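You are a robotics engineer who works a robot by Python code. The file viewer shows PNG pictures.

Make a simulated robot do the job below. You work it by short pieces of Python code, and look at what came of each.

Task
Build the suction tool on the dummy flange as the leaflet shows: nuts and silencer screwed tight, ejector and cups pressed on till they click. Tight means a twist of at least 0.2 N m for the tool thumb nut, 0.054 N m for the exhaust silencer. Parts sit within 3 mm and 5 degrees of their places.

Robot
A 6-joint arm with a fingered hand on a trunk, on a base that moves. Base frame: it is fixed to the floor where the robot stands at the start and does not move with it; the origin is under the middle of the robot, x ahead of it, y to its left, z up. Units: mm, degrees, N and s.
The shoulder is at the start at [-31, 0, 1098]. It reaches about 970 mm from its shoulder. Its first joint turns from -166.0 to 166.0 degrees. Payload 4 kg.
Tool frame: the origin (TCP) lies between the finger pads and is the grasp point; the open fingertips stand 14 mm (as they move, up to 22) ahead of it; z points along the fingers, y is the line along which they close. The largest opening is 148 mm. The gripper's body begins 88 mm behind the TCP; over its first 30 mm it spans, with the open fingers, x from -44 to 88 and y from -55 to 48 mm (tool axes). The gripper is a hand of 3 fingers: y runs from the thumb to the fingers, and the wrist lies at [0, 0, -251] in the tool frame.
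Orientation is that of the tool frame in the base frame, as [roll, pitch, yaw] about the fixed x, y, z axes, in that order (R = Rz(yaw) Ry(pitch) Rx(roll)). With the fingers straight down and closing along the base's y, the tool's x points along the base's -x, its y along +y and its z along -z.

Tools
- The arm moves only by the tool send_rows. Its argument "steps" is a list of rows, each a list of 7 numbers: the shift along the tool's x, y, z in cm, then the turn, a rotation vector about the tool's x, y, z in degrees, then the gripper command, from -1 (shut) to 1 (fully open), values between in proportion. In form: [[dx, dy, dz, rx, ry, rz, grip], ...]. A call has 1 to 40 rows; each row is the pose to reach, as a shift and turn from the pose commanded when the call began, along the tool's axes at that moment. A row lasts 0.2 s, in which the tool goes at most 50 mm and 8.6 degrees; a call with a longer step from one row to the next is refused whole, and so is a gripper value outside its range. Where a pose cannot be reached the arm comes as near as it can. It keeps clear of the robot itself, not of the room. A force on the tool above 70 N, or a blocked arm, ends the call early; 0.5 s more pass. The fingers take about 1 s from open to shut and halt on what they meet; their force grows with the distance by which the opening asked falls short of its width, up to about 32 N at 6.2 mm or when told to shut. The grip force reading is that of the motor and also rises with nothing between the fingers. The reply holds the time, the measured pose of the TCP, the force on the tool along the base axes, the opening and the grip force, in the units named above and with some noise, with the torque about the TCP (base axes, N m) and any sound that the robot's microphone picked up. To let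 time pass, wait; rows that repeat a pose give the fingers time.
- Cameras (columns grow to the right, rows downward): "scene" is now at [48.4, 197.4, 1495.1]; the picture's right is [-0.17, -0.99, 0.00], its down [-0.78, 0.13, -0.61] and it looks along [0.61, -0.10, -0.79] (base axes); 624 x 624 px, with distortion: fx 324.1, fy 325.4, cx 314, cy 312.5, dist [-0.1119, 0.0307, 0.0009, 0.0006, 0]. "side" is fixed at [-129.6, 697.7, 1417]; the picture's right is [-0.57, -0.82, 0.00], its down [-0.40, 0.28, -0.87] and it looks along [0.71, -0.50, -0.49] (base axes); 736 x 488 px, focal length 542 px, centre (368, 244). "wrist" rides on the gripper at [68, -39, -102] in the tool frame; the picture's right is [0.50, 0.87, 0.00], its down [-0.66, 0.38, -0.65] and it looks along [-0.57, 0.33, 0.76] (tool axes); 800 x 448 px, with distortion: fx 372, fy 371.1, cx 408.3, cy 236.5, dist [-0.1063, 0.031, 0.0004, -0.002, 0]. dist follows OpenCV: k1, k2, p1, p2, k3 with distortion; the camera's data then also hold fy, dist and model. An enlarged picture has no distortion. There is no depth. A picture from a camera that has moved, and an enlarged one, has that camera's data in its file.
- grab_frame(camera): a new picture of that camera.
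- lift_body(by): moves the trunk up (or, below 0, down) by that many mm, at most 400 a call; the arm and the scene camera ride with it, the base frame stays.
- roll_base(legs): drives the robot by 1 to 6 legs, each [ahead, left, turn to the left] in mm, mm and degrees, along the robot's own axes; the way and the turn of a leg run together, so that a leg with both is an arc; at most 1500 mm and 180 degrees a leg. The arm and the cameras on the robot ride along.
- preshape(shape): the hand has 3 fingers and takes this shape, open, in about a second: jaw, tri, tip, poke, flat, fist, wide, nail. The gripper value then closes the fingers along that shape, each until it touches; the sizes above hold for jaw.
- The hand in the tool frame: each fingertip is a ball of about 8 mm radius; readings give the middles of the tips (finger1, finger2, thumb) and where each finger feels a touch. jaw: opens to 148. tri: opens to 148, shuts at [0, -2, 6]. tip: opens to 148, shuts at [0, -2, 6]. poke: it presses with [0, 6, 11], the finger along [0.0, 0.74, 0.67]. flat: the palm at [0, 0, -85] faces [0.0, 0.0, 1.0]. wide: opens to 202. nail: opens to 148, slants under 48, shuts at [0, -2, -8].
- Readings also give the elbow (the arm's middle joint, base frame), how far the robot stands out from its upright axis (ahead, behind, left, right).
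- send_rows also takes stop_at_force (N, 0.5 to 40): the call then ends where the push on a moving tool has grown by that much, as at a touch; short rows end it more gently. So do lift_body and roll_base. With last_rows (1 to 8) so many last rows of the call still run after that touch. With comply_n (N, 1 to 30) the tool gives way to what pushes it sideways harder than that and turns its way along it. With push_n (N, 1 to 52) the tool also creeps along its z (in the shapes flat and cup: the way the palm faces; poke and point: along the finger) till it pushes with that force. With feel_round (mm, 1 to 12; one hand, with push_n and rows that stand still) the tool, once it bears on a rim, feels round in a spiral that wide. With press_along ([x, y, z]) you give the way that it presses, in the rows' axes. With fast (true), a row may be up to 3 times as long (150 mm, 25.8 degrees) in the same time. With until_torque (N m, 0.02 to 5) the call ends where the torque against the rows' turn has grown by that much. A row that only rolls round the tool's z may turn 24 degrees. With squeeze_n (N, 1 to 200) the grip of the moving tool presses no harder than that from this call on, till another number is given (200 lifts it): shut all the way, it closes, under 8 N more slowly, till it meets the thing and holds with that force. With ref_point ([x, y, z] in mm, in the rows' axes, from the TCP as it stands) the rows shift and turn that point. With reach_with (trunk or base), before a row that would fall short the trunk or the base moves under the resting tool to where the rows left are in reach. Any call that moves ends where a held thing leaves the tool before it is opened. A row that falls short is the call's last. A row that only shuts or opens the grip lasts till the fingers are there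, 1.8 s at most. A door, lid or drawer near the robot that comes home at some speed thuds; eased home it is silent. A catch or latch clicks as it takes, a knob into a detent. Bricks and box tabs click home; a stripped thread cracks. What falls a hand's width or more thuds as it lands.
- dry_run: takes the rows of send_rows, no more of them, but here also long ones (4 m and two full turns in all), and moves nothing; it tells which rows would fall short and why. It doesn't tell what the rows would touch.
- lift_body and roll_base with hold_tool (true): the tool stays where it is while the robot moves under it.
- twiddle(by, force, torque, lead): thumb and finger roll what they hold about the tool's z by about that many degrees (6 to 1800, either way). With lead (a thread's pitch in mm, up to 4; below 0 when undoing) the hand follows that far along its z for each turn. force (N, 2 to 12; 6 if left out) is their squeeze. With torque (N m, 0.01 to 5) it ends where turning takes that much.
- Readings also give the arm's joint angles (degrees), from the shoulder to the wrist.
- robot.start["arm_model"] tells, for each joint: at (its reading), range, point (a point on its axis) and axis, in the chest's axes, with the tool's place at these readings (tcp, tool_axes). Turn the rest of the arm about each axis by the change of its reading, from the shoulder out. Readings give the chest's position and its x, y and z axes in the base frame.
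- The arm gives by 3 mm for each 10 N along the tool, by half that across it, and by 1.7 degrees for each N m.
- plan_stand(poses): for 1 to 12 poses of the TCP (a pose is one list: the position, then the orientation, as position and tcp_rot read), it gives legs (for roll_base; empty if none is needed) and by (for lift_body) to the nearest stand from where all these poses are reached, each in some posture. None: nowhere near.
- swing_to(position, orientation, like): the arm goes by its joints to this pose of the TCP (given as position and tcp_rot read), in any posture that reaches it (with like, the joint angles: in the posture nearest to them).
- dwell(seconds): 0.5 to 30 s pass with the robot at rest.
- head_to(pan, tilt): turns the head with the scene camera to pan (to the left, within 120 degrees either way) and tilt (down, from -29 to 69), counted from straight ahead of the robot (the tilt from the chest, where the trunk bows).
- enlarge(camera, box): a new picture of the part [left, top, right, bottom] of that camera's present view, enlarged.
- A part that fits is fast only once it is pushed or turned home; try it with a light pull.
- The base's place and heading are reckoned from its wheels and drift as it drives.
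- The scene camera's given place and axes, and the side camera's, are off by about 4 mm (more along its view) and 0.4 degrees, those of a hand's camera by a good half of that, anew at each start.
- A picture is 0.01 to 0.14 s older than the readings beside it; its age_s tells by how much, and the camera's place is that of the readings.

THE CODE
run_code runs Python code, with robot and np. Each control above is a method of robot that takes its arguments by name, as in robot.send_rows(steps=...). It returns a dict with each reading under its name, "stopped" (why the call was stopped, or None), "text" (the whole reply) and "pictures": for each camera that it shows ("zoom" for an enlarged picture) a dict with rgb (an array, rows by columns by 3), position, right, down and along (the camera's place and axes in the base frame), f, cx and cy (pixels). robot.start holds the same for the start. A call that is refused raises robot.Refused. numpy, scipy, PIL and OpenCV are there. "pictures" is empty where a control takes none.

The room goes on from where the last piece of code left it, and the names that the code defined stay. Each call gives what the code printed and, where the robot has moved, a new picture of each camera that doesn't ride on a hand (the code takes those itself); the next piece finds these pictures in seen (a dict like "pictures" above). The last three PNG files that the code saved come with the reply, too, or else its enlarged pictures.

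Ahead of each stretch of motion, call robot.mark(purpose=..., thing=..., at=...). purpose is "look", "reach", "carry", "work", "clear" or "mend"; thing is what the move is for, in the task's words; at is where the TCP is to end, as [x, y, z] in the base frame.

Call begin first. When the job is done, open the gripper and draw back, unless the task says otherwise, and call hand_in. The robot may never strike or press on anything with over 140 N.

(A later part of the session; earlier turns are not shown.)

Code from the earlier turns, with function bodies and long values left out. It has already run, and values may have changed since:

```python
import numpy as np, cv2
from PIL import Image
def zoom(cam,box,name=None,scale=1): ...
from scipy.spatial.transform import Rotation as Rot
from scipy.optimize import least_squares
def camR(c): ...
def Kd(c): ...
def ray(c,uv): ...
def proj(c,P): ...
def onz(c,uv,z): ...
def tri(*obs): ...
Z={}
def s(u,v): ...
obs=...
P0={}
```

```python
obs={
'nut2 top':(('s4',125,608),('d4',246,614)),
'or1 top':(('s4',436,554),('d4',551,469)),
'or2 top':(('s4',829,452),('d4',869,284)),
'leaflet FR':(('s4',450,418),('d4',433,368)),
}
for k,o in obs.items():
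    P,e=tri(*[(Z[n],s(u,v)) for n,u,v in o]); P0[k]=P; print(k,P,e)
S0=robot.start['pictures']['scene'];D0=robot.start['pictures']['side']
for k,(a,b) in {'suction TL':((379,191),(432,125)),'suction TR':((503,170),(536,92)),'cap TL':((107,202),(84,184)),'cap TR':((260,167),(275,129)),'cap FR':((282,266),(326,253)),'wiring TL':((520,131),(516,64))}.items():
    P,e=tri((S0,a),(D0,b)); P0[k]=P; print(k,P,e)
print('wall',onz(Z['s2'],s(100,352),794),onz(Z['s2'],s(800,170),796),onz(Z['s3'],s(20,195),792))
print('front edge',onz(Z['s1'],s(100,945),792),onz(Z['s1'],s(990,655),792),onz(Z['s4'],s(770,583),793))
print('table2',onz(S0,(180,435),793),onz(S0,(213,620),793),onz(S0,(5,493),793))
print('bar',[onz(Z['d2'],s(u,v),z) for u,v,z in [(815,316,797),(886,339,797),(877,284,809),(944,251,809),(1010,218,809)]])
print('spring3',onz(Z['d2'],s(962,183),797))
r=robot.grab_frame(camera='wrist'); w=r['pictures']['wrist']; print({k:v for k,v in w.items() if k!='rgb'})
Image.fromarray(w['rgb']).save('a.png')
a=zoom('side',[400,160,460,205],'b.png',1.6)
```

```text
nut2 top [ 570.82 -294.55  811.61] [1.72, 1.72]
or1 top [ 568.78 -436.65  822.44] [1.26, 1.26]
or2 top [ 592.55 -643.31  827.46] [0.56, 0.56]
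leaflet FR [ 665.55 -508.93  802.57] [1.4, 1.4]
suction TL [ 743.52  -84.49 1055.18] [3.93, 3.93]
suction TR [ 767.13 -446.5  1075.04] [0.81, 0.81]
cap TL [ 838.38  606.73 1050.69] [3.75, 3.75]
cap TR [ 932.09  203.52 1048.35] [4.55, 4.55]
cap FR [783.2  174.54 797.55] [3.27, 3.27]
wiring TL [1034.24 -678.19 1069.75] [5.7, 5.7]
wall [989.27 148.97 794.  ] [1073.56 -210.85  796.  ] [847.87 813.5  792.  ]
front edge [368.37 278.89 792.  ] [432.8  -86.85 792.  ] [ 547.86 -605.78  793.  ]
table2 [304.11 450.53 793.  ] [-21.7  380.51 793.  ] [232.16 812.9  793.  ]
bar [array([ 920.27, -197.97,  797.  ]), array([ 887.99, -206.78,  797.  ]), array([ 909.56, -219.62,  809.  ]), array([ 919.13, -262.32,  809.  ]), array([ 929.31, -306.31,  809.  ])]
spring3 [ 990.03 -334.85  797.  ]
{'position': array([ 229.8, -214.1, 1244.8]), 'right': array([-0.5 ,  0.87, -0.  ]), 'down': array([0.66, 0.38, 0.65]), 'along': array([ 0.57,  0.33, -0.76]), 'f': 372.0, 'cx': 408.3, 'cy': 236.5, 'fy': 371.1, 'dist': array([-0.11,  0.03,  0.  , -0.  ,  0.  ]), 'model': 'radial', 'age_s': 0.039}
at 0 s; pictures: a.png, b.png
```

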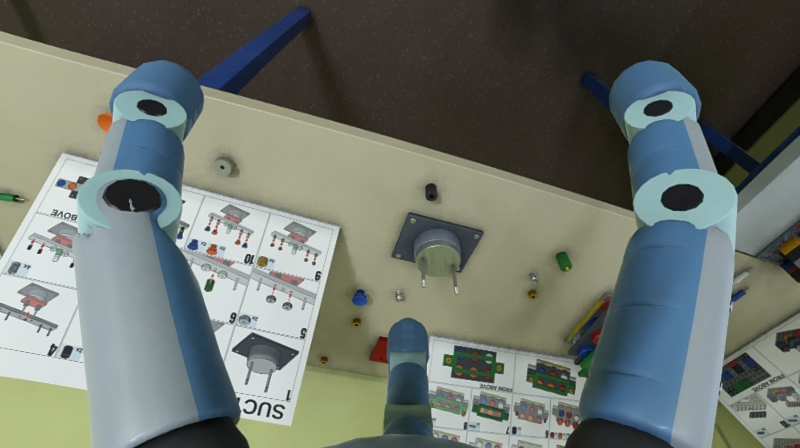

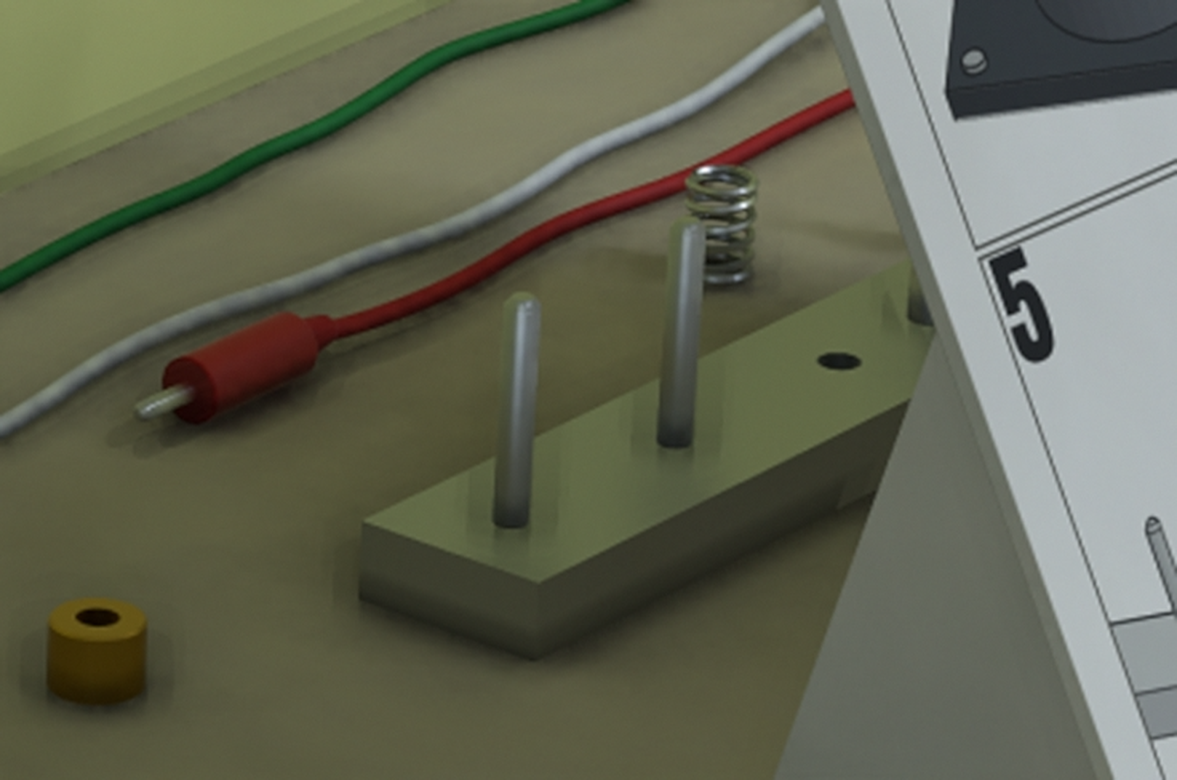

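```python
am=robot.start['arm_model']
def fk_chest(q):
    T=np.eye(4); pts=[]
    for i in range(7):
        a=np.array(am['axis'][i]); p=np.array(am['point'][i])
        pts.append((T@np.r_[p,1])[:3])
        if np.linalg.norm(a)<.5: continue
        R=Rot.from_rotvec(a/np.linalg.norm(a)*np.radians(q[i]-am['at'][i])).as_matrix()
        M=np.eye(4);M[:3,:3]=R;M[:3,3]=p-R@p; T=T@M
    R0=np.array(am['tool_axes']).T
    return (T@np.r_[am['tcp'],1])[:3],T[:3,:3]@R0,np.array(pts)
print(fk_chest(am['at']))
for q in ([0,0,0,0,0,0,0],[0,90,0,0,0,0,0],[0,90,0,20,0,70,0]):
    print(q,fk_chest(q))
def PS(poses):
    try:
        r=robot.plan_stand(poses=poses); return r['text']
    except robot.Refused as e: return 'refused '+str(e)
for nm,p in {'flange':[556,42,900],'plate':[879,117,810],'bar':[935,-330,810],'bush3':[985,17,810],'sil':[805,639,820],'or2':[593,-643,820],'nut1':[604,613,810]}.items():
    print(nm,PS([p+[180,0,180]]))
```

```text
(array([ 347.6, -175.4,   94.9]), array([[-0.99, -0.  ,  0.15],
       [-0.  ,  1.  , -0.  ],
       [-0.15, -0.  , -0.99]]), array([[  30. ,    0. , -167.5],
       [  30. ,    0. ,    0. ],
       [  16.2,    8.7,  111.1],
       [  16. ,    8.8,  376. ],
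       [ 114.2,  -52.9,  390.6],
       [ 308.9, -175.4,  342.6],
       [ 319.7, -175.4,  273.4]]))
[0, 0, 0, 0, 0, 0, 0] (array([ 30.02,  -0.03, 970.67]), array([[-0., -1., -0.],
       [ 1.,  0., -0.],
       [ 0., -0.,  1.]]), array([[  30.  ,    0.  , -167.5 ],
       [  30.  ,    0.  ,    0.  ],
       [  29.93,    0.02,  112.29],
       [  68.05,   -0.  ,  374.44],
       [  30.06,    0.05,  484.98],
       [  30.04,    0.01,  719.97],
       [  30.04,    0.01,  790.  ]]))
[0, 90, 0, 0, 0, 0, 0] (array([1000.67,    0.01,   -0.02]), array([[-0., -0.,  1.],
       [ 1.,  0.,  0.],
       [-0.,  1.,  0.]]), array([[  30.  ,    0.  , -167.5 ],
       [  30.  ,    0.  ,    0.  ],
       [ 142.29,    0.02,    0.07],
       [ 404.44,    0.01,  -38.05],
       [ 514.98,    0.07,   -0.06],
       [ 749.97,    0.04,   -0.04],
       [ 820.  ,    0.05,   -0.04]]))
[0, 90, 0, 20, 0, 70, 0] (array([ 742.15,   -0.02, -371.22]), array([[-0.,  1.,  0.],
       [ 1.,  0., -0.],
       [-0.,  0., -1.]]), array([[  30.  ,    0.  , -167.5 ],
       [  30.  ,    0.  ,    0.  ],
       [ 142.29,    0.02,    0.07],
       [ 404.44,    0.01,  -38.05],
       [ 521.31,    0.07,  -40.16],
       [ 742.13,    0.04, -120.51],
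       [ 742.12,    0.04, -190.55]]))
flange legs: [[75.0, 0.0, 0.0]]
by: 0.0
plate legs: [[375.0, -75.0, 0.0]]
by: -100.0
bar legs: [[450.0, -75.0, 0.0], [0.0, 0.0, 15.0]]
by: -200.0
bush3 legs: [[450.0, 0.0, 0.0], [0.0, 0.0, 15.0]]
by: -200.0
sil legs: None
by: None
or2 legs: [[225.0, -225.0, 0.0]]
by: 0.0
nut1 legs: [[300.0, 150.0, 0.0]]
by: 0.0
at 0 s; pictures: scene, side
```

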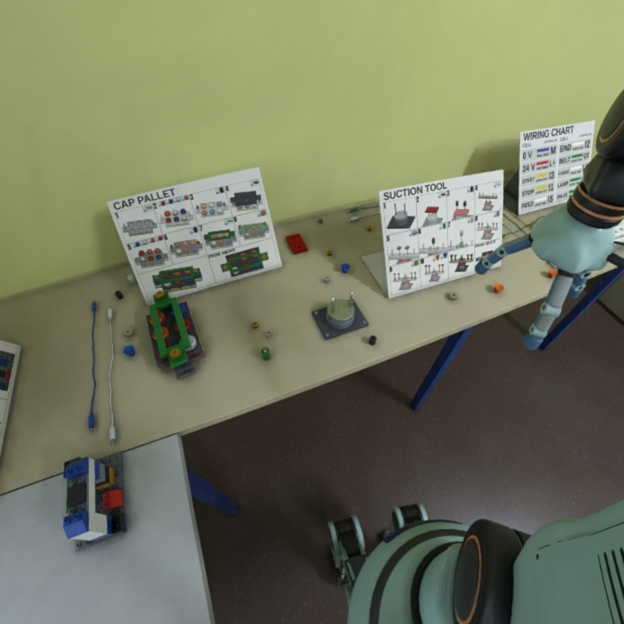

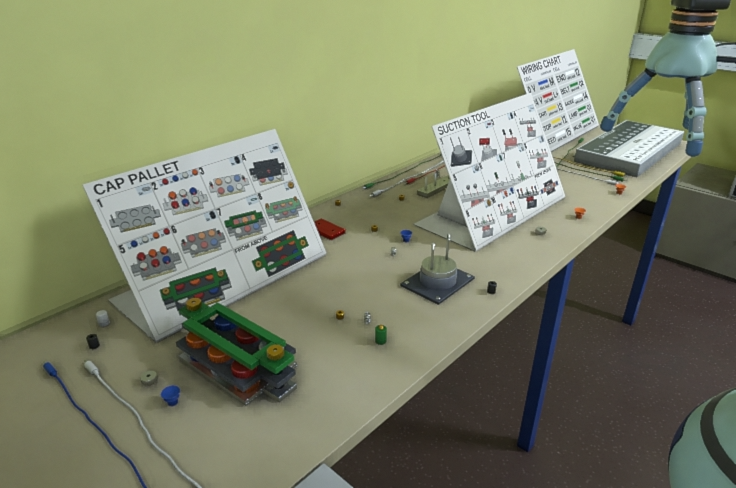

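```python
def Rrpy(e): return Rot.from_euler('xyz',e,degrees=True).as_matrix()
def Rdown(yaw): return Rrpy([180,0,yaw])
def row_to(p0,R0,p,R,g):
    d=R0.T@(np.array(p,float)-p0)/10; rv=np.degrees(Rot.from_matrix(R0.T@R).as_rotvec())
    return [*map(float,d),*map(float,rv),float(g)]
p0=np.array(robot.start['position']);R0=Rrpy(robot.start['tcp_rot'])
for p in ([556,42,900],[620,42,810],[660,42,810],[700,42,810],[760,42,810],[620,42,1000],[660,42,1100]):
    r=robot.dry_run(steps=[row_to(p0,R0,[450,0,1100],Rdown(180),1),row_to(p0,R0,p,Rdown(180),1)]); print(p,r['text'])
print(r.keys())
print('casters',onz(S0,(345,522),60),onz(S0,(410,508),60),onz(S0,(345,522),100))
print('leg foot',onz(S0,(413,408),0),onz(S0,(236,513),0),onz(S0,(541,348),0))
for z in (300,500,700,800): print(z,'body',onz(S0,(420,521),z),onz(S0,(350,600),z), onz(D0,(668,470),z))
a=zoom('scene',[300,420,624,624],'a.png',1.4)
b=zoom('side',[560,330,736,488],'b.png',1)
```

```text
[556, 42, 900] every row is in reach
fingertips at the last pose, as now bent (base frame): [[485.0, 83.0, 895.0], [627.0, 83.0, 895.0], [556.0, -40.0, 895.0]]
[620, 42, 810] every row is in reach
fingertips at the last pose, as now bent (base frame): [[548.0, 83.0, 805.0], [690.0, 83.0, 805.0], [619.0, -40.0, 805.0]]
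[660, 42, 810] every row is in reach
fingertips at the last pose, as now bent (base frame): [[588.0, 83.0, 805.0], [730.0, 83.0, 805.0], [659.0, -40.0, 805.0]]
[700, 42, 810] would fall short: row 2 (row 2: the arm is stretched; short by 13.0 mm and 0.0 degrees; the last pose is in reach with the trunk moved by 50.0 mm; with reach_with the robot looks for a place from which the rows are in reach)
fingertips at the last pose, as now bent (base frame): [[628.0, 83.0, 805.0], [770.0, 83.0, 805.0], [699.0, -40.0, 805.0]]
[760, 42, 810] would fall short: row 2 (row 2: the arm is stretched; short by 94.0 mm and 0.0 degrees; no clear posture reaches the last pose from here; it does with the base 200.0 mm ahead and 0.0 to the left; it does with the tool turned by [0.0, -30.0, 0.0] degrees about the base axes; with reach_with the robot looks for a place from which the rows are in reach)
fingertips at the last pose, as now bent (base frame): [[688.0, 83.0, 805.0], [830.0, 83.0, 804.0], [759.0, -40.0, 805.0]]
[620, 42, 1000] every row is in reach
fingertips at the last pose, as now bent (base frame): [[549.0, 83.0, 995.0], [691.0, 83.0, 995.0], [620.0, -40.0, 995.0]]
[660, 42, 1100] would fall short: row 2 (row 2: the arm is stretched; short by 14.0 mm and 0.0 degrees; the last pose is in reach with the trunk moved by 50.0 mm; with reach_with the robot looks for a place from which the rows are in reach)
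fingertips at the last pose, as now bent (base frame): [[589.0, 83.0, 1095.0], [731.0, 83.0, 1095.0], [660.0, -40.0, 1095.0]]
dict_keys(['stopped', 'text', 'would fall short', 'fingertips at the last pose, as now bent (base frame)', 'pictures'])
casters [126.58  63.41  60.  ] [ 126.69 -199.95   60.  ] [124.4   67.14 100.  ]
leg foot [ 541.83 -371.55    0.  ] [232.51 489.21   0.  ] [  732.1  -1221.46     0.  ]
300 body [  70.49 -153.47  300.  ] [-87.99 115.24 300.  ] [ 169.5  -391.26  300.  ]
500 body [ 66.8  -94.75 500.  ] [-65.17 128.99 500.  ] [ 115.94 -196.28  500.  ]
700 body [ 63.1  -36.03 700.  ] [-42.34 142.74 700.  ] [ 62.39  -1.3  700.  ]
800 body [ 61.25  -6.67 800.  ] [-30.93 149.62 800.  ] [ 35.61  96.19 800.  ]
at 0 s; pictures: scene, side, a.png, b.png
```

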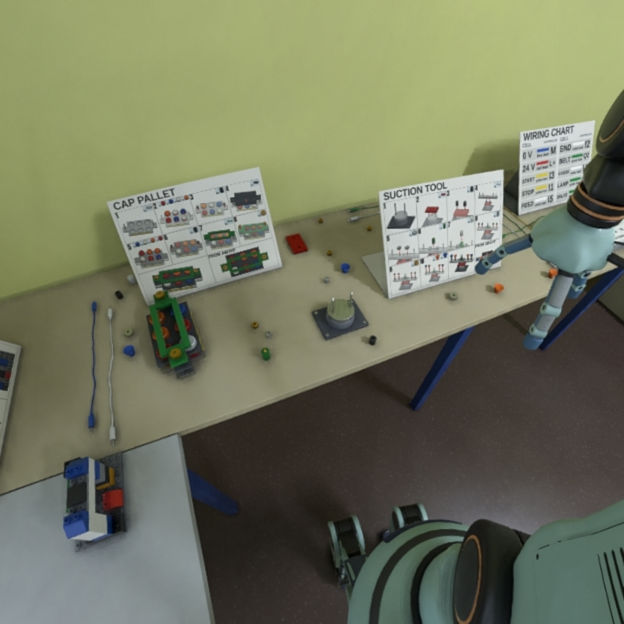

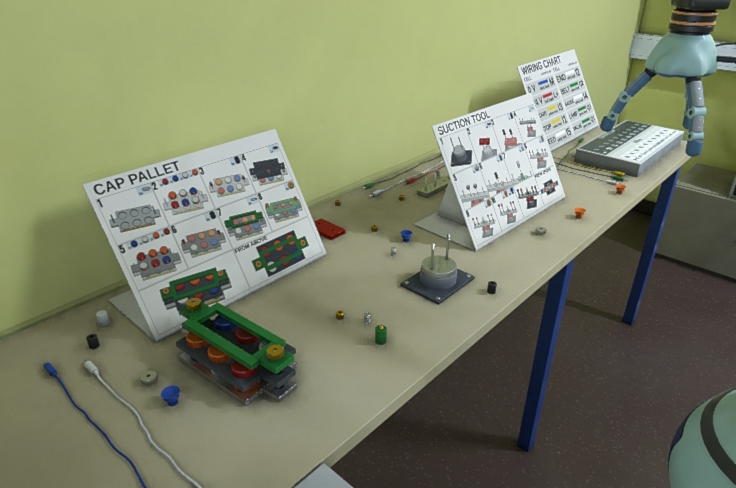

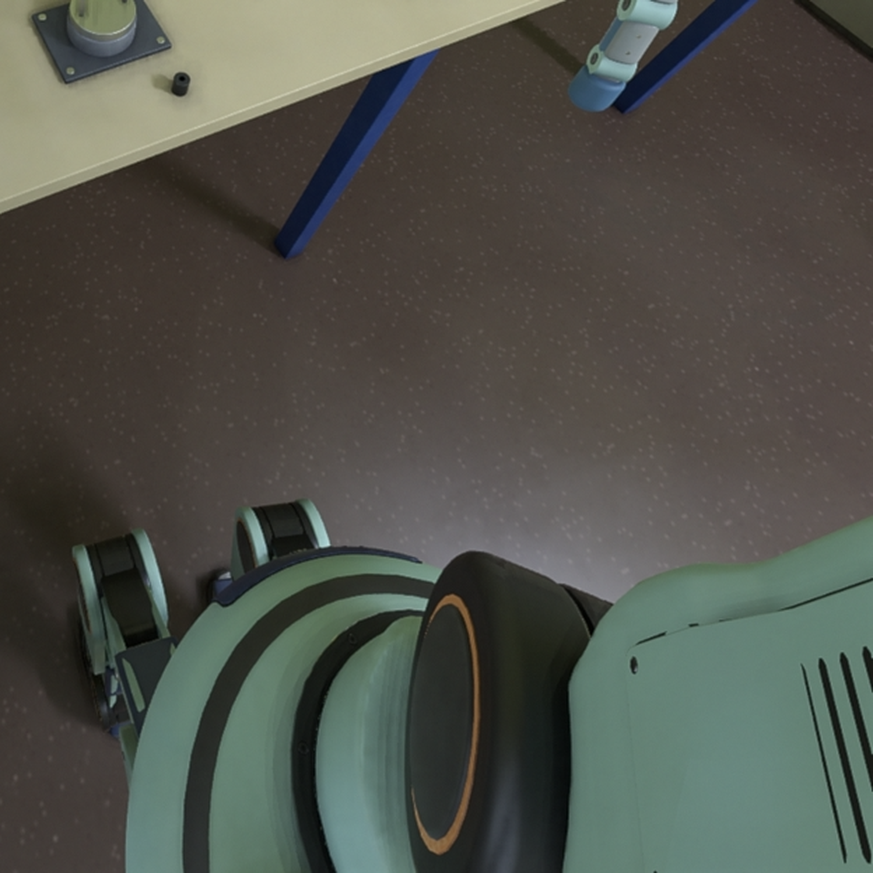

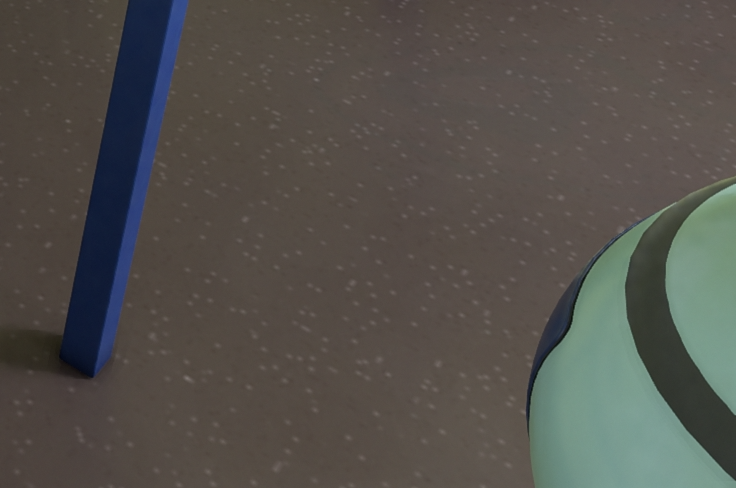

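```python
np.set_printoptions(precision=4,suppress=True,linewidth=160)
for i in range(6):
    r=robot.grab_frame(camera='wrist'); w=r['pictures']['wrist']; print(w['position'],w['right'],w['down'],w['along'])
print(r.keys(),r['text'],w['dist'])
for i in range(3):
    r=robot.grab_frame(camera='scene'); w=r['pictures']['scene']; print(w['position'],w['right'],w['down'],w['along'])
np.set_printoptions(precision=2,suppress=True,linewidth=160)
print('table2 corner',tri((S0,(180,435)),(D0,(324,464))))
TH=np.radians(11.5); nv=np.array([np.cos(TH),np.sin(TH),0]); tv=np.array([-np.sin(TH),np.cos(TH),0])
def nt(p): p=np.array(p,float); return np.array([p[:2]@nv[:2],p[:2]@tv[:2],p[2] if len(p)>2 else 0])
def xy(n,t,z=0): return n*nv+t*tv+np.array([0,0,z])
for k,v in P0.items(): print(k,nt(v))
Z['w1']=zoom('wrist',[370,170,590,370],'a.png',1.5)
```

```text
[ 229.8 -214.1 1244.8] [-0.4991  0.8666 -0.0007] [0.6559 0.3783 0.6532] [ 0.5664  0.3255 -0.7572]
[ 229.8 -214.1 1244.8] [-0.4991  0.8666 -0.0007] [0.6559 0.3783 0.6532] [ 0.5664  0.3255 -0.7572]
[ 229.8 -214.1 1244.8] [-0.4991  0.8666 -0.0007] [0.6559 0.3783 0.6532] [ 0.5664  0.3255 -0.7572]
[ 229.8 -214.1 1244.8] [-0.4991  0.8666 -0.0007] [0.6559 0.3783 0.6532] [ 0.5664  0.3255 -0.7572]
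[ 229.8 -214.1 1244.8] [-0.4991  0.8666 -0.0007] [0.6559 0.3783 0.6532] [ 0.5664  0.3255 -0.7572]
[ 229.8 -214.1 1244.8] [-0.4991  0.8666 -0.0007] [0.6559 0.3783 0.6532] [ 0.5664  0.3255 -0.7572]
dict_keys(['stopped', 'text', 'taken', 'pictures']) taken [-0.1063  0.031   0.0004 -0.002   0.    ]
[  48.4  197.4 1495.1] [-0.1674 -0.9859  0.    ] [-0.7779  0.1321 -0.6143] [ 0.6057 -0.1028 -0.789 ]
[  48.4  197.4 1495.1] [-0.1674 -0.9859  0.    ] [-0.7779  0.1321 -0.6143] [ 0.6057 -0.1028 -0.789 ]
[  48.4  197.4 1495.1] [-0.1674 -0.9859  0.    ] [-0.7779  0.1321 -0.6143] [ 0.6057 -0.1028 -0.789 ]
table2 corner (array([314.11, 458.23, 779.32]), [5.15, 5.15])
studL top [553.31 -44.18 895.81]
studR top [554.79 -95.83 894.66]
studL base [553.12 -44.62 836.95]
studR base [552.97 -95.13 837.98]
base corner FL [505.02  -8.75 792.59]
screwFL [513.97 -16.97 801.  ]
screwBL [592.24 -15.49 801.1 ]
screwFR [ 514.69 -123.9   801.93]
spacer1 top [ 454.74 -116.88  814.28]
bush1 top [615.65 150.05 801.97]
spring1 top [569.94 124.19 808.77]
ejector tip [513.66 147.84 826.28]
spring2 top [692.48 -88.15 811.08]
blue1 top [ 712.85 -157.56  816.27]
bush2 top [ 800.74 -142.89  806.61]
bush3 top [ 968.4  -180.01  807.03]
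bush4 top [ 866.14 -320.2   808.81]
plate hole near [859.64 -60.93 804.68]
plate hole far [909.76 -60.43 805.3 ]
plate corner NL top [841.23 -36.35 804.57]
plate corner NL bot [842.59 -37.47 793.95]
plate corner NR top [841.82 -84.74 804.16]
plate corner FR top [925.76 -83.94 805.6 ]
leaflet foot BL [ 751.77 -231.38  796.74]
leaflet FL [ 568.47 -229.57  794.38]
spacer2 top [866.76 505.47 811.53]
silencer top [916.24 465.71 814.08]
nut1 top [714.28 480.17 803.28]
blue2 top [647.75 476.99 810.62]
capleaf FL [794.89 426.72 794.49]
nut2 top [ 500.64 -402.44  811.61]
or1 top [ 470.3  -541.28  822.44]
or2 top [ 452.4  -748.53  827.46]
leaflet FR [ 550.72 -631.4   802.57]
suction TL [ 711.75 -231.02 1055.18]
suction TR [ 662.71 -590.48 1075.04]
cap TL [ 942.51  427.4  1050.69]
cap TR [ 953.95   13.6  1048.35]
cap FR [802.28  14.89 797.55]
wiring TL [ 878.27 -870.77 1069.75]
at 0 s; pictures: a.png
```

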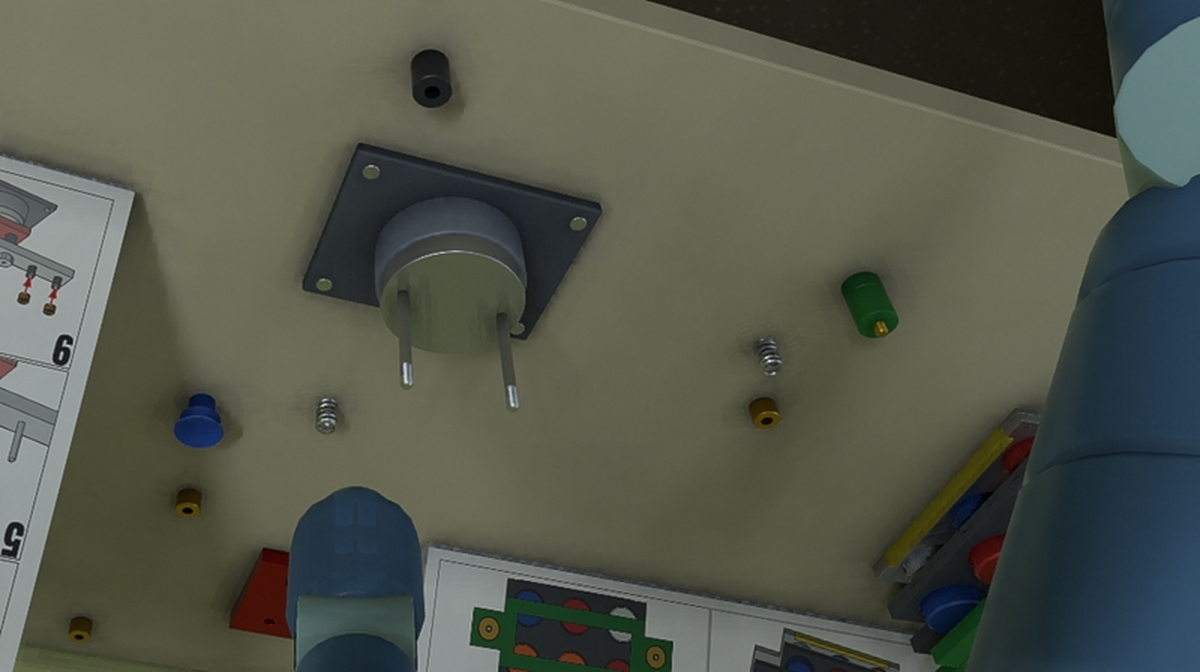

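```python
def strip(c): return {k:v for k,v in c.items() if k!='rgb'}
OBS=[]  # (camkind, stand, camdict, point, uv, sigma_px)
def add(kind,stand,c,name,uv,sig=1.0): OBS.append((kind,stand,strip(c),name,np.array(uv,float),sig))
allobs={
'studL top':(('s1',577,326),('d1',701,84),('w1',513,404)),
'studR top':(('s1',693,289),('d1',796,30),('w1',407,384)),
'studL base':(('s1',572,418),('d1',691,242),('w1',502,317)),
'studR base':(('s1',682,383),('d1',785,181),('w1',404,294)),
'T base FL':(('s1',533,591),('d1',735,463)),
'screwFL':(('s1',544,558),('d1',729,418),('w1',579,224)),
'screwBL':(('s1',473,422),('d1',536,324)),
'screwFR':(('s1',773,481),('d1',921,282),('w1',371,172)),
'spacer1':(('s1',827,578),('d1',1068,329),('w1',432,92)),
'bush1':(('s1',94,491),('d1',124,510),('w1',766,420)),
'spring1':(('s1',180,546),('d1',292,518),('w1',771,366)),
'ejector tip':(('s1',157,650),('d1',378,588),('w1',882,332)),
'spring2':(('s1',539,210),('d1',454,113),('w1',326,426)),
'blue1':(('s2',573,669),('d2',741,586),('w1',198,430)),
'bush2':(('s2',453,559),('d2',514,540),('w1',188,509)),
'bush3':(('s2',387,313),('d2',253,360),('w1',79,633)),
'bush4':(('s2',759,369),('d2',707,323)),
'plate h1':(('s2',223,523),('d2',220,570)),
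'plate h2':(('s2',184,452),('d2',119,521),('w1',270,622)),
'plate NL':(('s2',183,565),('d2',203,613)),
'T plate NL':(('s2',185,580),('d2',205,640)),
'plate NR':(('s2',290,537),('d2',307,564)),
'plate FR':(('s2',222,417),('d2',139,484),('w1',230,628)),
'leaflet foot BL':(('s2',691,598),('d2',790,526)),
'T leaflet FL':(('s1',924,335),('d1',963,132)),
'spacer2':(('s3',306,300),('d3',240,270)),
'silencer':(('s3',405,190),('d3',306,118)),
'nut1':(('s3',388,581),('d3',611,524)),
'blue2':(('s3',391,711),('d3',754,632)),
'T capleaf FL':(('s3',535,398),('d3',663,305)),
'nut2':(('s4',125,608),('d4',246,614)),
'or1':(('s4',436,554),('d4',551,469)),
'or2':(('s4',829,452),('d4',869,284)),
}
for k,o in allobs.items():
    for n,u,v in o:
        sc=1.5 if n[0]=='w' else 1.6
        add({'s':'scene','d':'side','w':'wrist'}[n[0]],0,Z[n],k,((u+.5)/sc-.5,(v+.5)/sc-.5),1.0)
SAMEZ=[['studL top','studR top'],['studL base','studR base'],['screwFL','screwBL','screwFR'],['spacer1','spacer2'],['bush1','bush2','bush3','bush4'],['spring1','spring2'],['blue1','blue2','or1','or2'],['nut1','nut2'],['plate h1','plate h2','plate NL','plate NR','plate FR'],['T base FL','T plate NL','T leaflet FL','T capleaf FL']]
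SAMEXY=[['studL top','studL base'],['studR top','studR base']]
CE={'scene':np.zeros(6),'side':np.zeros(6),'wrist':np.zeros(6)}; SD={0:np.zeros(3)}; PW={}
PRI=[]  # (point, stand, xyz in reported frame, sigma3)
def st_R(d): a=np.radians(d[2]); return np.array([[np.cos(a),-np.sin(a),0],[np.sin(a),np.cos(a),0],[0,0,1]])
PIV=np.array([556.,42,0])
def rep2w(p,d): return (np.array(p,float)-PIV)@st_R(d).T+PIV+np.r_[d[:2],0]
def w2rep(p,d): return (np.array(p,float)-PIV-np.r_[d[:2],0])@st_R(d)+PIV
def fix(kind,c,e=None,d=None):
    e=CE[kind] if e is None else e
    R=camR(c); pos=np.array(c['position'],float)+R.T@e[:3]; R=Rot.from_rotvec(np.radians(e[3:])).as_matrix()@R
    if d is not None and kind!='side': pos=rep2w(pos,d); R=R@st_R(d).T
    c2=dict(c); c2.update(position=pos,right=R[0],down=R[1],along=R[2]); return c2
def BA(verbose=True):
    global CE,SD,PW
    names=sorted({o[3] for o in OBS}); stands=sorted({o[1] for o in OBS if o[1]!=0}|{p[1] for p in PRI if p[1]!=0})
    for n in names:
        if n not in PW:
            oo=[(fix(o[0],o[2],None,SD.get(o[1],np.zeros(3))),o[4]) for o in OBS if o[3]==n]
            PW[n]=tri(*oo)[0] if len(oo)>1 else onz(*oo[0],810)
    kinds=['scene','side','wrist']; ki=np.array([kinds.index(o[0]) for o in OBS]); ni=np.array([names.index(o[3]) for o in OBS])
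    si=np.array([0 if (o[1]==0 or o[0]=='side') else 1+stands.index(o[1]) for o in OBS])
    Rs=np.array([camR(o[2]) for o in OBS]); Cs=np.array([o[2]['position'] for o in OBS],float)
    xn=[]; 
    for o in OBS:
        v=camR(o[2])@ray(o[2],o[4])[1]; xn.append(v[:2]/v[2])
    xn=np.array(xn); fs=np.array([o[2]['f']/o[5] for o in OBS]); f0=np.array([o[2]['f'] for o in OBS])
    x0=np.r_[np.concatenate([CE[k] for k in kinds]),np.concatenate([SD.get(k,SD[max(SD)]) for k in stands]) if stands else [],np.concatenate([PW[n] for n in names])]
    ns=len(stands)
    def res(x,full=False):
        E=x[:18].reshape(3,6); D=np.r_[np.zeros((1,3)),x[18:18+3*ns].reshape(-1,3)]; P=x[18+3*ns:].reshape(-1,3)
        RD=np.array([st_R(d) for d in D]); RE=Rot.from_rotvec(np.radians(E[:,3:])).as_matrix()
        Q=P[ni]-PIV-np.c_[D[si,:2],np.zeros(len(si))]; Q=np.einsum('ni,nij->nj',Q,RD[si])+PIV
        Q=np.einsum('nij,nj->ni',Rs,Q-Cs)-E[ki,:3]; Q=np.einsum('nij,nj->ni',RE[ki],Q)
        r=(Q[:,:2]/Q[:,2:]-xn)
        if full: return r*Q[:,2:]
        sig=np.sqrt((Q[:,2]/fs)**2+0.15**2)
        out=[(r*(Q[:,2]/sig)[:,None]).ravel(),(E/np.array([[4,4,6,.4,.4,.4],[4,4,6,.4,.4,.4],[2,2,3,.22,.22,.22]])).ravel(),(D[1:]/[20,20,2]).ravel()]
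        for g in SAMEZ:
            z=np.array([P[names.index(n),2] for n in g if n in names])
            if len(z)>1: out.append((z-z.mean())/0.25)
        for g in SAMEXY:
            z=np.array([P[names.index(n),:2] for n in g if n in names])
            if len(z)>1: out.append(((z-z.mean(0))/0.15).ravel())
        for n,st,p,sg in PRI:
            if n in names: out.append((w2rep(P[names.index(n)],D[0 if st==0 else 1+stands.index(st)])-p)/sg)
        return np.concatenate(out)
    sol=least_squares(res,x0,loss='soft_l1',f_scale=2.0,x_scale='jac')
    x=sol.x
    for i,k in enumerate(kinds): CE[k]=x[6*i:6*i+6]
    for i,k in enumerate(stands): SD[k]=x[18+3*i:21+3*i]
    for i,n in enumerate(names): PW[n]=x[18+3*ns+3*i:21+3*ns+3*i]
    r=res(x,True); cov=np.linalg.pinv(sol.jac.T@sol.jac); sd=np.sqrt(np.diag(cov))
    global PSD; PSD={n:sd[18+3*ns+3*i:21+3*ns+3*i] for i,n in enumerate(names)}
    if verbose:
        print('rms mm',np.sqrt((r**2).mean()))
        for i,k in enumerate(kinds): print(k,CE[k],'+-',sd[6*i:6*i+6])
        print('stands',SD)
        for i in np.argsort(-np.linalg.norm(r,axis=1))[:4]: print('  worst',OBS[i][0],OBS[i][1],OBS[i][3],r[i])
BA()
for k,v in PW.items(): print(k,v,nt(v),PSD[k])
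```

```text
rms mm 0.3643498746729916
scene [-0.9   0.28  1.98 -0.4  -0.1  -0.14] +- [2.4  2.28 3.14 0.16 0.16 0.15]
side [0.12 2.84 2.03 0.13 0.19 0.  ] +- [3.07 2.81 4.85 0.1  0.18 0.12]
wrist [-0.23  0.51 -1.79  0.23  0.    0.  ] +- [1.94 1.83 2.7  0.15 0.18 0.14]
stands {0: array([0., 0., 0.])}
  worst scene 0 T capleaf FL [2.1  0.53]
  worst wrist 0 bush3 [0.34 1.71]
  worst wrist 0 studL top [0.1  1.02]
  worst wrist 0 plate h2 [-0.28 -0.93]
T base FL [508.5  87.9 779.7] [515.82 -15.25 779.7 ] [3.49 2.46 4.01]
T capleaf FL [711.99 579.51 779.82] [813.23 425.93 779.82] [5.07 4.62 4.02]
T leaflet FL [ 618.46 -120.69  779.67] [ 581.98 -241.57  779.67] [4.14 2.75 4.02]
T plate NL [853.88 126.39 779.69] [861.94 -46.39 779.69] [5.65 3.08 4.02]
blue1 [750.45 -21.06 800.18] [ 731.18 -170.25  800.18] [4.92 2.72 3.92]
blue2 [551.26 599.51 800.15] [659.72 477.58 800.15] [4.11 4.45 3.92]
bush1 [586.64 268.21 789.73] [628.34 145.87 789.73] [3.93 2.95 4.02]
bush2 [836.74  10.97 789.74] [ 822.12 -156.07  789.74] [5.49 2.88 4.04]
bush3 [1014.17    7.06  789.67] [ 995.21 -195.27  789.67] [6.87 3.24 4.05]
bush4 [ 942.21 -155.7   789.72] [ 892.25 -340.42  789.72] [6.27 3.28 4.04]
ejector tip [484.73 245.61 814.85] [523.97 144.04 814.85] [3.34 2.72 3.75]
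leaflet foot BL [806.   -87.89 779.28] [ 772.3  -246.82  779.28] [5.51 3.07 4.3 ]
nut1 [617.6  616.3  792.04] [728.07 480.8  792.04] [4.54 4.66 3.96]
nut2 [ 590.24 -312.36  792.06] [ 516.12 -423.77  792.06] [4.18 3.38 3.97]
or1 [ 590.79 -462.05  800.19] [ 486.81 -570.56  800.19] [4.33 3.97 3.93]
or2 [ 620.28 -683.66  800.2 ] [ 471.53 -793.6   800.2 ] [4.83 5.25 3.93]
plate FR [949.56  95.75 789.75] [949.59 -95.48 789.75] [6.31 3.18 4.09]
plate NL [853.41 126.86 789.73] [861.57 -45.83 789.73] [5.62 3.05 4.09]
plate NR [863.38  78.83 789.7 ] [861.76 -94.88 789.7 ] [5.67 3.02 4.09]
plate h1 [876.96 105.94 789.72] [880.47 -71.03 789.72] [5.78 3.07 4.09]
plate h2 [928.16 116.33 789.77] [932.72 -71.05 789.77] [6.15 3.17 4.09]
screwBL [597.68  98.38 787.74] [605.29 -22.75 787.74] [3.93 2.56 3.87]
screwFL [519.5   81.47 787.81] [525.32 -23.74 787.81] [3.46 2.4  3.86]
screwFR [543.08 -25.9  787.71] [ 527.01 -133.65  787.71] [3.59 2.38 3.86]
silencer [824.14 643.37 801.8 ] [935.86 466.15 801.8 ] [5.91 5.17 4.03]
spacer1 [481.51 -30.82 800.01] [ 465.7  -126.2   800.01] [3.26 2.29 3.81]
spacer2 [765.38 672.67 799.95] [884.13 506.57 799.95] [5.52 5.25 3.82]
spring1 [546.65 233.   795.78] [582.13 119.34 795.78] [3.65 2.78 3.89]
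spring2 [715.08  44.57 795.71] [709.61 -98.89 795.71] [4.61 2.69 3.9 ]
studL base [564.53  61.58 824.43] [565.48 -52.21 824.43] [3.54 2.39 3.65]
studL top [564.56  61.56 883.24] [565.5  -52.23 883.24] [3.53 2.39 3.38]
studR base [575.58  10.9  824.46] [ 566.2  -104.07  824.46] [3.6  2.37 3.65]
studR top [575.63  10.93 883.21] [ 566.25 -104.05  883.21] [3.6  2.36 3.38]
at 0 s; pictures: none, as the robot has not moved
```

```python
S0f=fix('scene',Z['s1']);print('edge',nt(onz(S0f,s(100,945),780)),nt(onz(fix('scene',Z['s4']),s(770,583),780)))
print('wall',nt(onz(fix('scene',Z['s2']),s(100,352),780)),nt(onz(fix('scene',Z['s2']),s(800,170),780)))
ST=dict(robot.start); LOG=[]
def upd(r,quiet=False):
    global ST
    for k,v in r.items():
        if k!='pictures': ST[k]=v
    LOG.append(r['text'])
    if not quiet: show(r)
    return r
def show(r):
    print('t',r.get('time_s'),'pos',r.get('position'),'rot',r.get('tcp_rot'),'F',r.get('ft_force'),'M',r.get('moment'),'gap',r.get('finger_gap'),'gF',r.get('finger_force'),'STOP' if r['stopped'] else '',r['stopped'] or '')
    known=('time_s','position','tcp_rot','ft_force','moment','finger_gap','finger_force','shape','fingertips','joint angles','elbow','trunk travel','robot x','stands out','chest ','head pan')
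    for l in r['text'].split('\n'):
        if not l.startswith(known): print('   |',l)
def pos(): return np.array(ST['position'],float)
def rot(): return Rrpy(ST['tcp_rot'])
def leg_to(n,t,h=11.5):
    x,y,hd=ST['robot x, y, heading']; d=xy(n,t)[:2]-[x,y]; th=np.radians(h-hd); a=np.radians(hd)+th/2
    v=np.array([[np.cos(a),np.sin(a)],[-np.sin(a),np.cos(a)]])@d/np.sinc(th/2/np.pi)
    return [float(v[0]),float(v[1]),float(h-hd)]
L=leg_to(305,0);print(L)
robot.mark(purpose='reach',thing='red adapter plate',at=[902,111,800])
r=upd(robot.roll_base(legs=[L])); print(r['text'])
r=upd(robot.preshape(shape='tip')); print(r['text'])
```

```text
edge [428.38 197.88 780.  ] [ 426.64 -724.87  780.  ]
wall [1029.03  -61.68  780.  ] [1043.1  -443.79  780.  ]
[307.57050132797514, 29.87849322225455, 11.4]
t 2.4 pos [631.3, -50.8, 1142.7] rot [179.9, 0.1, -168.4] F [-0.1, -0.3, 0.0] M [0.01, -0.01, 0.02] gap 147.8 gF 0.0  
time_s: 2.4
position: [631.3, -50.8, 1142.7]
tcp_rot: [179.9, 0.1, -168.4]
ft_force: [-0.1, -0.3, 0.0]
moment: [0.01, -0.01, 0.02]
finger_gap: 147.8
finger_force: 0.0
shape: jaw
fingertips: [[70.5, 41.5, 5.8], [-71.2, 41.1, 6.3], [-0.7, -81.8, 6.0]]
joint angles: [32.2, -8.3, 0.0, 110.1, 5.0, 70.8, -123.5]
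elbow: [314.0, 73.6, 1472.9]
trunk travel left (down, up): [-250.0, 67.0]
robot x, y, heading: [301.4, 61.3, 11.5]
stands out: [381.0, 293.0, 346.0, 266.0]
chest position: [243.3, 49.9, 1103.3]
chest axes: [[0.968, 0.198, -0.1544], [-0.2004, 0.9797, 0.0], [0.1512, 0.031, 0.988]]
head pan, tilt: [-9.6, 52.1]
t 3.3 pos [631.4, -50.7, 1142.7] rot [179.9, 0.1, -168.4] F [-0.7, 0.0, -0.3] M [0.03, 0.0, -0.03] gap 147.8 gF 0.1  
time_s: 3.3
position: [631.4, -50.7, 1142.7]
tcp_rot: [179.9, 0.1, -168.4]
ft_force: [-0.7, 0.0, -0.3]
moment: [0.03, 0.0, -0.03]
finger_gap: 147.8
finger_force: 0.1
shape: tip
fingertips: [[70.5, 41.5, 5.8], [-71.2, 41.1, 6.3], [-0.7, -81.8, 6.0]]
joint angles: [32.2, -8.3, 0.0, 110.1, 5.0, 70.8, -123.5]
elbow: [313.5, 72.4, 1473.6]
trunk travel left (down, up): [-250.0, 67.0]
robot x, y, heading: [301.8, 61.4, 11.5]
stands out: [380.0, 293.0, 346.0, 266.0]
chest position: [243.5, 49.9, 1103.3]
chest axes: [[0.968, 0.1981, -0.1542], [-0.2005, 0.9797, 0.0], [0.151, 0.0309, 0.988]]
head pan, tilt: [-9.6, 52.1]
at 3 s; pictures: scene, side
```

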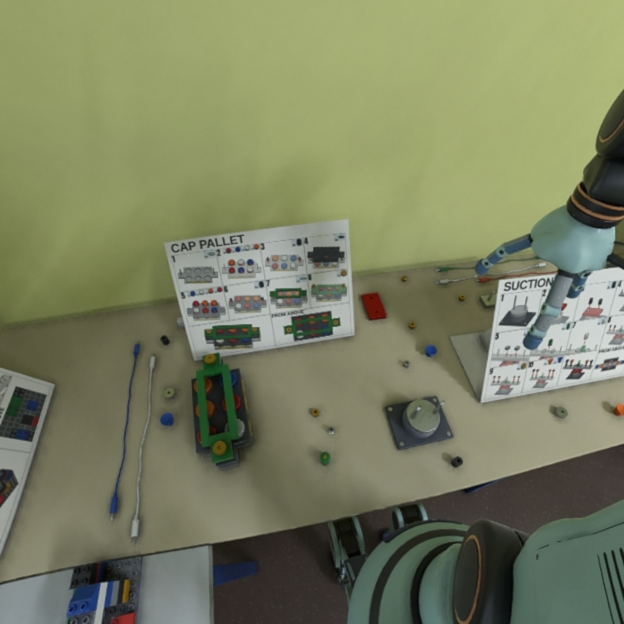

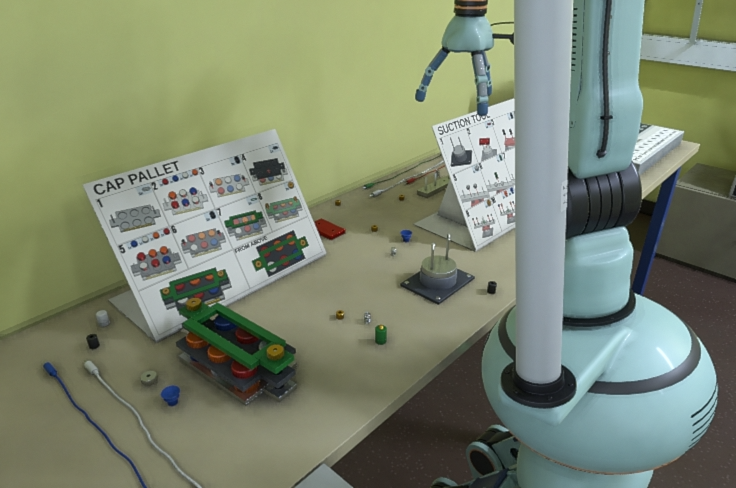

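```python
from scipy import ndimage as ndi
from scipy.optimize import minimize
from PIL import ImageDraw
STAND=1; SD[1]=np.zeros(3)
def R_(n): return w2rep(PW[n],SD[STAND])     # a world point in the present reported frame
def camnow(cam): return robot.grab_frame(camera=cam)['pictures'][cam]
def fixr(kind,c):   # corrected camera in the present reported frame
    c2=fix(kind,c)
    if kind=='side':
        d=SD[STAND]; R=camR(c2)@st_R(d); c2.update(position=w2rep(c2['position'],d),right=R[0],down=R[1],along=R[2])
    return c2
def zoom_at(cam,P,full=None,mag=6.0):
    full=full or camnow(cam); H,W=full['rgb'].shape[:2]; u,v=proj(fixr(cam,full),P); w,h=W/mag,H/mag
    l=int(round(np.clip(u-w/2,0,W-w))); t=int(round(np.clip(v-h/2,0,H-h)))
    return robot.enlarge(camera=cam,box=[l,t,min(W,l+int(np.ceil(w))),min(H,t+int(np.ceil(h)))])['pictures']['zoom']
def circ(P,r,n=72,a0=0,a1=360):
    a=np.radians(np.linspace(a0,a1,n,endpoint=False)); return np.array(P,float)+np.c_[r*np.cos(a),r*np.sin(a),0*a]
def grads(z,sig):
    im=np.sqrt(z['rgb'].astype(np.float32))
    return np.stack([ndi.gaussian_filter(im[...,k],sig,order=(0,1)) for k in range(3)],-1),np.stack([ndi.gaussian_filter(im[...,k],sig,order=(1,0)) for k in range(3)],-1)
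def edge_score(G,uv,nrm,sh):
    # sh: (m,2) pixel shifts
    X=(uv[None,:,0]+sh[:,None,0]).astype(np.float32);Y=(uv[None,:,1]+sh[:,None,1]).astype(np.float32)
    co=[Y.ravel(),X.ravel()]
    g=0
    for k in range(3):
        gx=ndi.map_coordinates(G[0][...,k],co,order=1).reshape(X.shape);gy=ndi.map_coordinates(G[1][...,k],co,order=1).reshape(X.shape)
        g=g+(gx*nrm[None,:,0]+gy*nrm[None,:,1])**2
    return (g**0.3).mean(1)
def curve_px(c,curves):
    U=[];N=[]
    for C in curves:
        uv=proj(c,C); t=np.gradient(uv,axis=0); t/=np.linalg.norm(t,axis=1)[:,None]+1e-9; U.append(uv);N.append(np.c_[t[:,1],-t[:,0]])
    return np.concatenate(U),np.concatenate(N)
def fit_shape(kind,z,P,shape,rng=5.0,sig=1.3):
    # shape(P,cam)-> list of 3D curves ; returns pixel of P after the best image shift
    c=fixr(kind,z); P=np.array(P,float); mmpx=((P-c['position'])@camR(c)[2])/c['f']
    G=grads(z,max(sig,0.25/mmpx)); uv,nrm=curve_px(c,shape(P,c)); st=max(1.0,0.25/mmpx)
    g=np.arange(-rng/mmpx,rng/mmpx+.1,st); sh=np.array([(a,b) for a in g for b in g]); sc=edge_score(G,uv,nrm,sh); b=sh[sc.argmax()]
    u0=proj(c,P)+b; o,v=ray(c,u0); P2=o+v*((P[2]-o[2])/v[2])
    G=grads(z,sig); uv,nrm=curve_px(c,shape(P2,c)); g=np.arange(-2*st,2*st+.01,st/5); sh=np.array([(a,b) for a in g for b in g]); sc=edge_score(G,uv,nrm,sh)
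    u1=u0+sh[sc.argmax()]; return u1,onz(c,u1,P[2]),float(sc.max())
def tile(kind,z,P,curves=(),half=20,size=250,label='',marks=()):
    c=fixr(kind,z); P=np.array(P,float); mmpx=((P-c['position'])@camR(c)[2])/c['f']; u=proj(c,P); k=size/(2*half/mmpx)
    M=np.array([[k,0,size/2-k*u[0]],[0,k,size/2-k*u[1]]]); im=cv2.warpAffine(z['rgb'],M,(size,size),flags=cv2.INTER_CUBIC)
    im=(255*(im/255.)**0.75).astype(np.uint8)
    for C in curves:
        for p in np.atleast_2d(proj(c,C))[::2]:
            q=M@np.r_[p,1]; cv2.circle(im,(int(round(q[0]*16)),int(round(q[1]*16))),8,(255,0,255),-1,cv2.LINE_AA,4)
    for m in marks:
        q=M@np.r_[proj(c,m),1]; cv2.drawMarker(im,(int(round(q[0])),int(round(q[1]))),(0,255,255),cv2.MARKER_CROSS,9,1)
    cv2.putText(im,label,(3,12),cv2.FONT_HERSHEY_SIMPLEX,.42,(255,255,255),1,cv2.LINE_AA); return im
def montage(ts,name='a.png',cols=4):
    ts=list(ts)
    while len(ts)%cols and len(ts)>cols: ts.append(np.zeros_like(ts[0]))
    Image.fromarray(np.concatenate([np.concatenate(ts[i:i+cols],1) for i in range(0,len(ts),cols)],0)).save(name)
def cylsh(r,h,rh=None,bottom=True):
    def f(P,c):
        d=np.array(c['position'])-P; a=np.degrees(np.arctan2(d[1],d[0])); cs=[circ(P,r,60)]
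        if rh: cs.append(circ(P,rh,36))
        if h and bottom:
            cs.append(circ(P-[0,0,h],r,24,a-75,a+75))
        if h:
            w=np.degrees(np.arccos(min(1,r/max(r+.01,np.hypot(d[0],d[1])))))
            for sg in(-1,1):
                e=np.radians(a+sg*w); cs.append(np.array([P+[r*np.cos(e),r*np.sin(e),-t] for t in np.linspace(.1*h,.9*h,10)]))
        return cs
    return f
SH={'bush':cylsh(7,10,2.8),'spacer':cylsh(9,20,3.2),'nut':cylsh(12,8,2.6,False),'blue':cylsh(15,0),'or':cylsh(15,0),'plate h':cylsh(3.2,0),'screw':cylsh(4,0),'spring':cylsh(5.2,0,4)}
def shp(n):
    for k in SH:
        if n.startswith(k): return SH[k]
full=camnow('scene'); ts=[]; FIT={}
for n in ['bush1','bush2','bush3','bush4','spacer1','spacer2','nut1','nut2','blue1','blue2','plate h1','plate h2','screwFL','screwBL','screwFR','or1']:
    z=zoom_at('scene',R_(n),full); u,P,sc=fit_shape('scene',z,R_(n),shp(n),rng=9); FIT[n]=(z,u)
    print(n,P-R_(n),round(sc,2)); ts.append(tile('scene',z,P,shp(n)(P,fixr('scene',z)),label=n))
montage(ts)
```

```text
bush1 [-1.7   2.59  0.  ] 0.85
bush2 [-0.96  3.26  0.  ] 0.94
bush3 [-0.61  3.6   0.  ] 0.98
bush4 [-1.55  3.76  0.  ] 0.93
spacer1 [-1.3   2.81  0.  ] 1.18
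spacer2 [-2.56  2.61  0.  ] 1.13
nut1 [-2.21  2.57  0.  ] 0.85
nut2 [-0.64  2.81  0.  ] 0.74
blue1 [-1.95  3.54  0.  ] 0.79
blue2 [-2.45  1.65  0.  ] 0.76
plate h1 [-1.46  3.1   0.  ] 1.22
plate h2 [-1.86  3.09  0.  ] 1.23
screwFL [-1.37  2.38  0.  ] 1.2
screwBL [-1.16  2.69  0.  ] 1.28
screwFR [-1.28  2.51  0.  ] 1.16
or1 [-0.44  1.79  0.  ] 0.62
at 3 s; pictures: a.png
```

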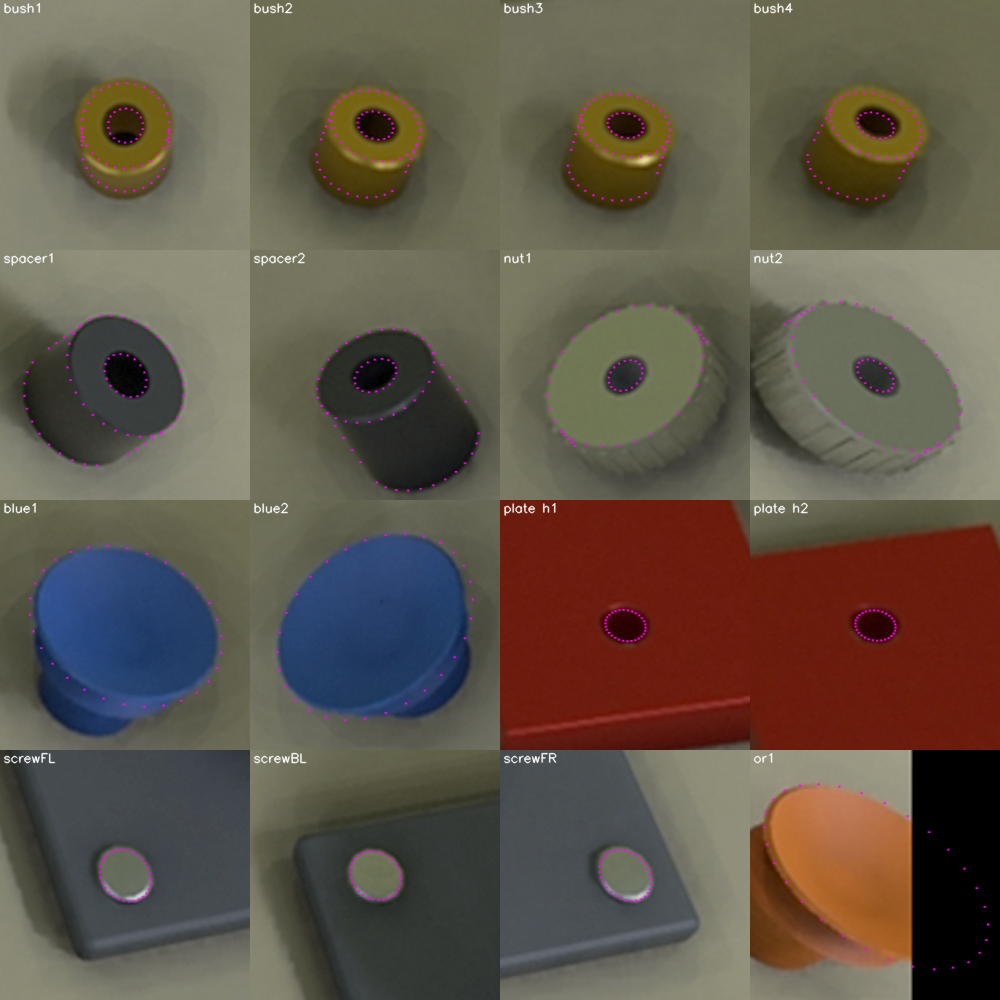

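```python
SH.update({'bush':cylsh(7.7,11.5,3.0),'spacer':cylsh(9,20,3.3),'nut':cylsh(12,8,2.7,False),'blue':cylsh(14,0),'or':cylsh(14,0),'plate h':cylsh(3.3,0),'screw':cylsh(4.1,0)})
def inview(kind,c,P,m=8):
    cc=fixr(kind,c)
    if ((np.array(P)-cc['position'])@camR(cc)[2])<20: return False
    q=(np.array(P)-cc['position'])@camR(cc).T
    if np.hypot(*q[:2])/q[2]>1.6: return False
    u=proj(cc,P); H,W=c['rgb'].shape[:2]; return m<u[0]<W-m and m<u[1]<H-m
names=['bush1','bush2','bush3','bush4','spacer1','spacer2','nut1','nut2','blue1','blue2','plate h1','plate h2','screwFL','screwBL','screwFR','or1','or2']
# refit the start pictures
STAND=0; new=[]
for o in OBS:
    kind,st,c,n,uv,sg=o
    if n in names and not(n=='or2' and kind=='scene'):
        z=[v for v in Z.values() if v['f']==c['f'] and v['cx']==c['cx']][0]
        u,P,sc=fit_shape(kind,z,onz(fixr(kind,z),uv,PW[n][2]),shp(n),rng=1.5,sig=1.0); new.append((kind,st,c,n,u,0.4))
    else: new.append((kind,st,c,n,uv,1.5))
OBS[:]=new; STAND=1
for n,(z,u) in FIT.items():
    if n=='or1': continue
    u,P,sc=fit_shape('scene',z,onz(fixr('scene',z),u,PW[n][2]),shp(n),rng=1.5); add('scene',1,z,n,u,0.4)
BA()
fw=camnow('wrist'); Image.fromarray(fw['rgb']).save('b.png')
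ts=[];FIT={}
for n in names:
    if inview('wrist',fw,R_(n)):
        z=zoom_at('wrist',R_(n),fw); u,P,sc=fit_shape('wrist',z,R_(n),shp(n),rng=5); FIT[n]=(z,u)
        print(n,P-R_(n),round(sc,2)); ts.append(tile('wrist',z,P,shp(n)(P,fixr('wrist',z)),label=n))
montage(ts)
```

```text
rms mm 0.31929303850815777
scene [-1.38 -0.25  1.44 -0.37 -0.16 -0.14] +- [2.14 1.9  2.99 0.05 0.11 0.12]
side [ 0.19  2.89  2.73  0.09  0.15 -0.01] +- [3.03 2.5  4.45 0.05 0.14 0.08]
wrist [-0.22  0.34 -1.87  0.24 -0.05  0.01] +- [1.94 1.77 2.56 0.1  0.13 0.13]
stands {0: array([0., 0., 0.]), 1: array([ 0.73, -2.69, -0.09])}
  worst scene 0 T capleaf FL [1.84 0.48]
  worst scene 0 or2 [ 0.58 -1.33]
  worst wrist 0 studL top [0.05 1.25]
  worst wrist 0 spring1 [-0.13  1.03]
bush1 [-1.39  0.13  0.  ] 0.99
bush2 [-0.9   0.58  0.  ] 0.96
bush3 [-0.78  1.35  0.  ] 1.04
bush4 [ 9.76 -1.76  0.  ] 0.38
spacer2 [-0.13 -9.14  0.  ] 0.1
nut1 [4.92 6.11 0.  ] 0.07
blue1 [-0.52  0.74  0.  ] 0.82
blue2 [ 1.53 -7.63  0.  ] 0.09
plate h1 [-0.81  0.9   0.  ] 0.96
plate h2 [-0.8   0.97  0.  ] 1.06
screwFL [-0.81  0.06  0.  ] 1.35
screwBL [-1.06  0.39 -0.  ] 1.32
at 3 s; pictures: b.png, a.png
```

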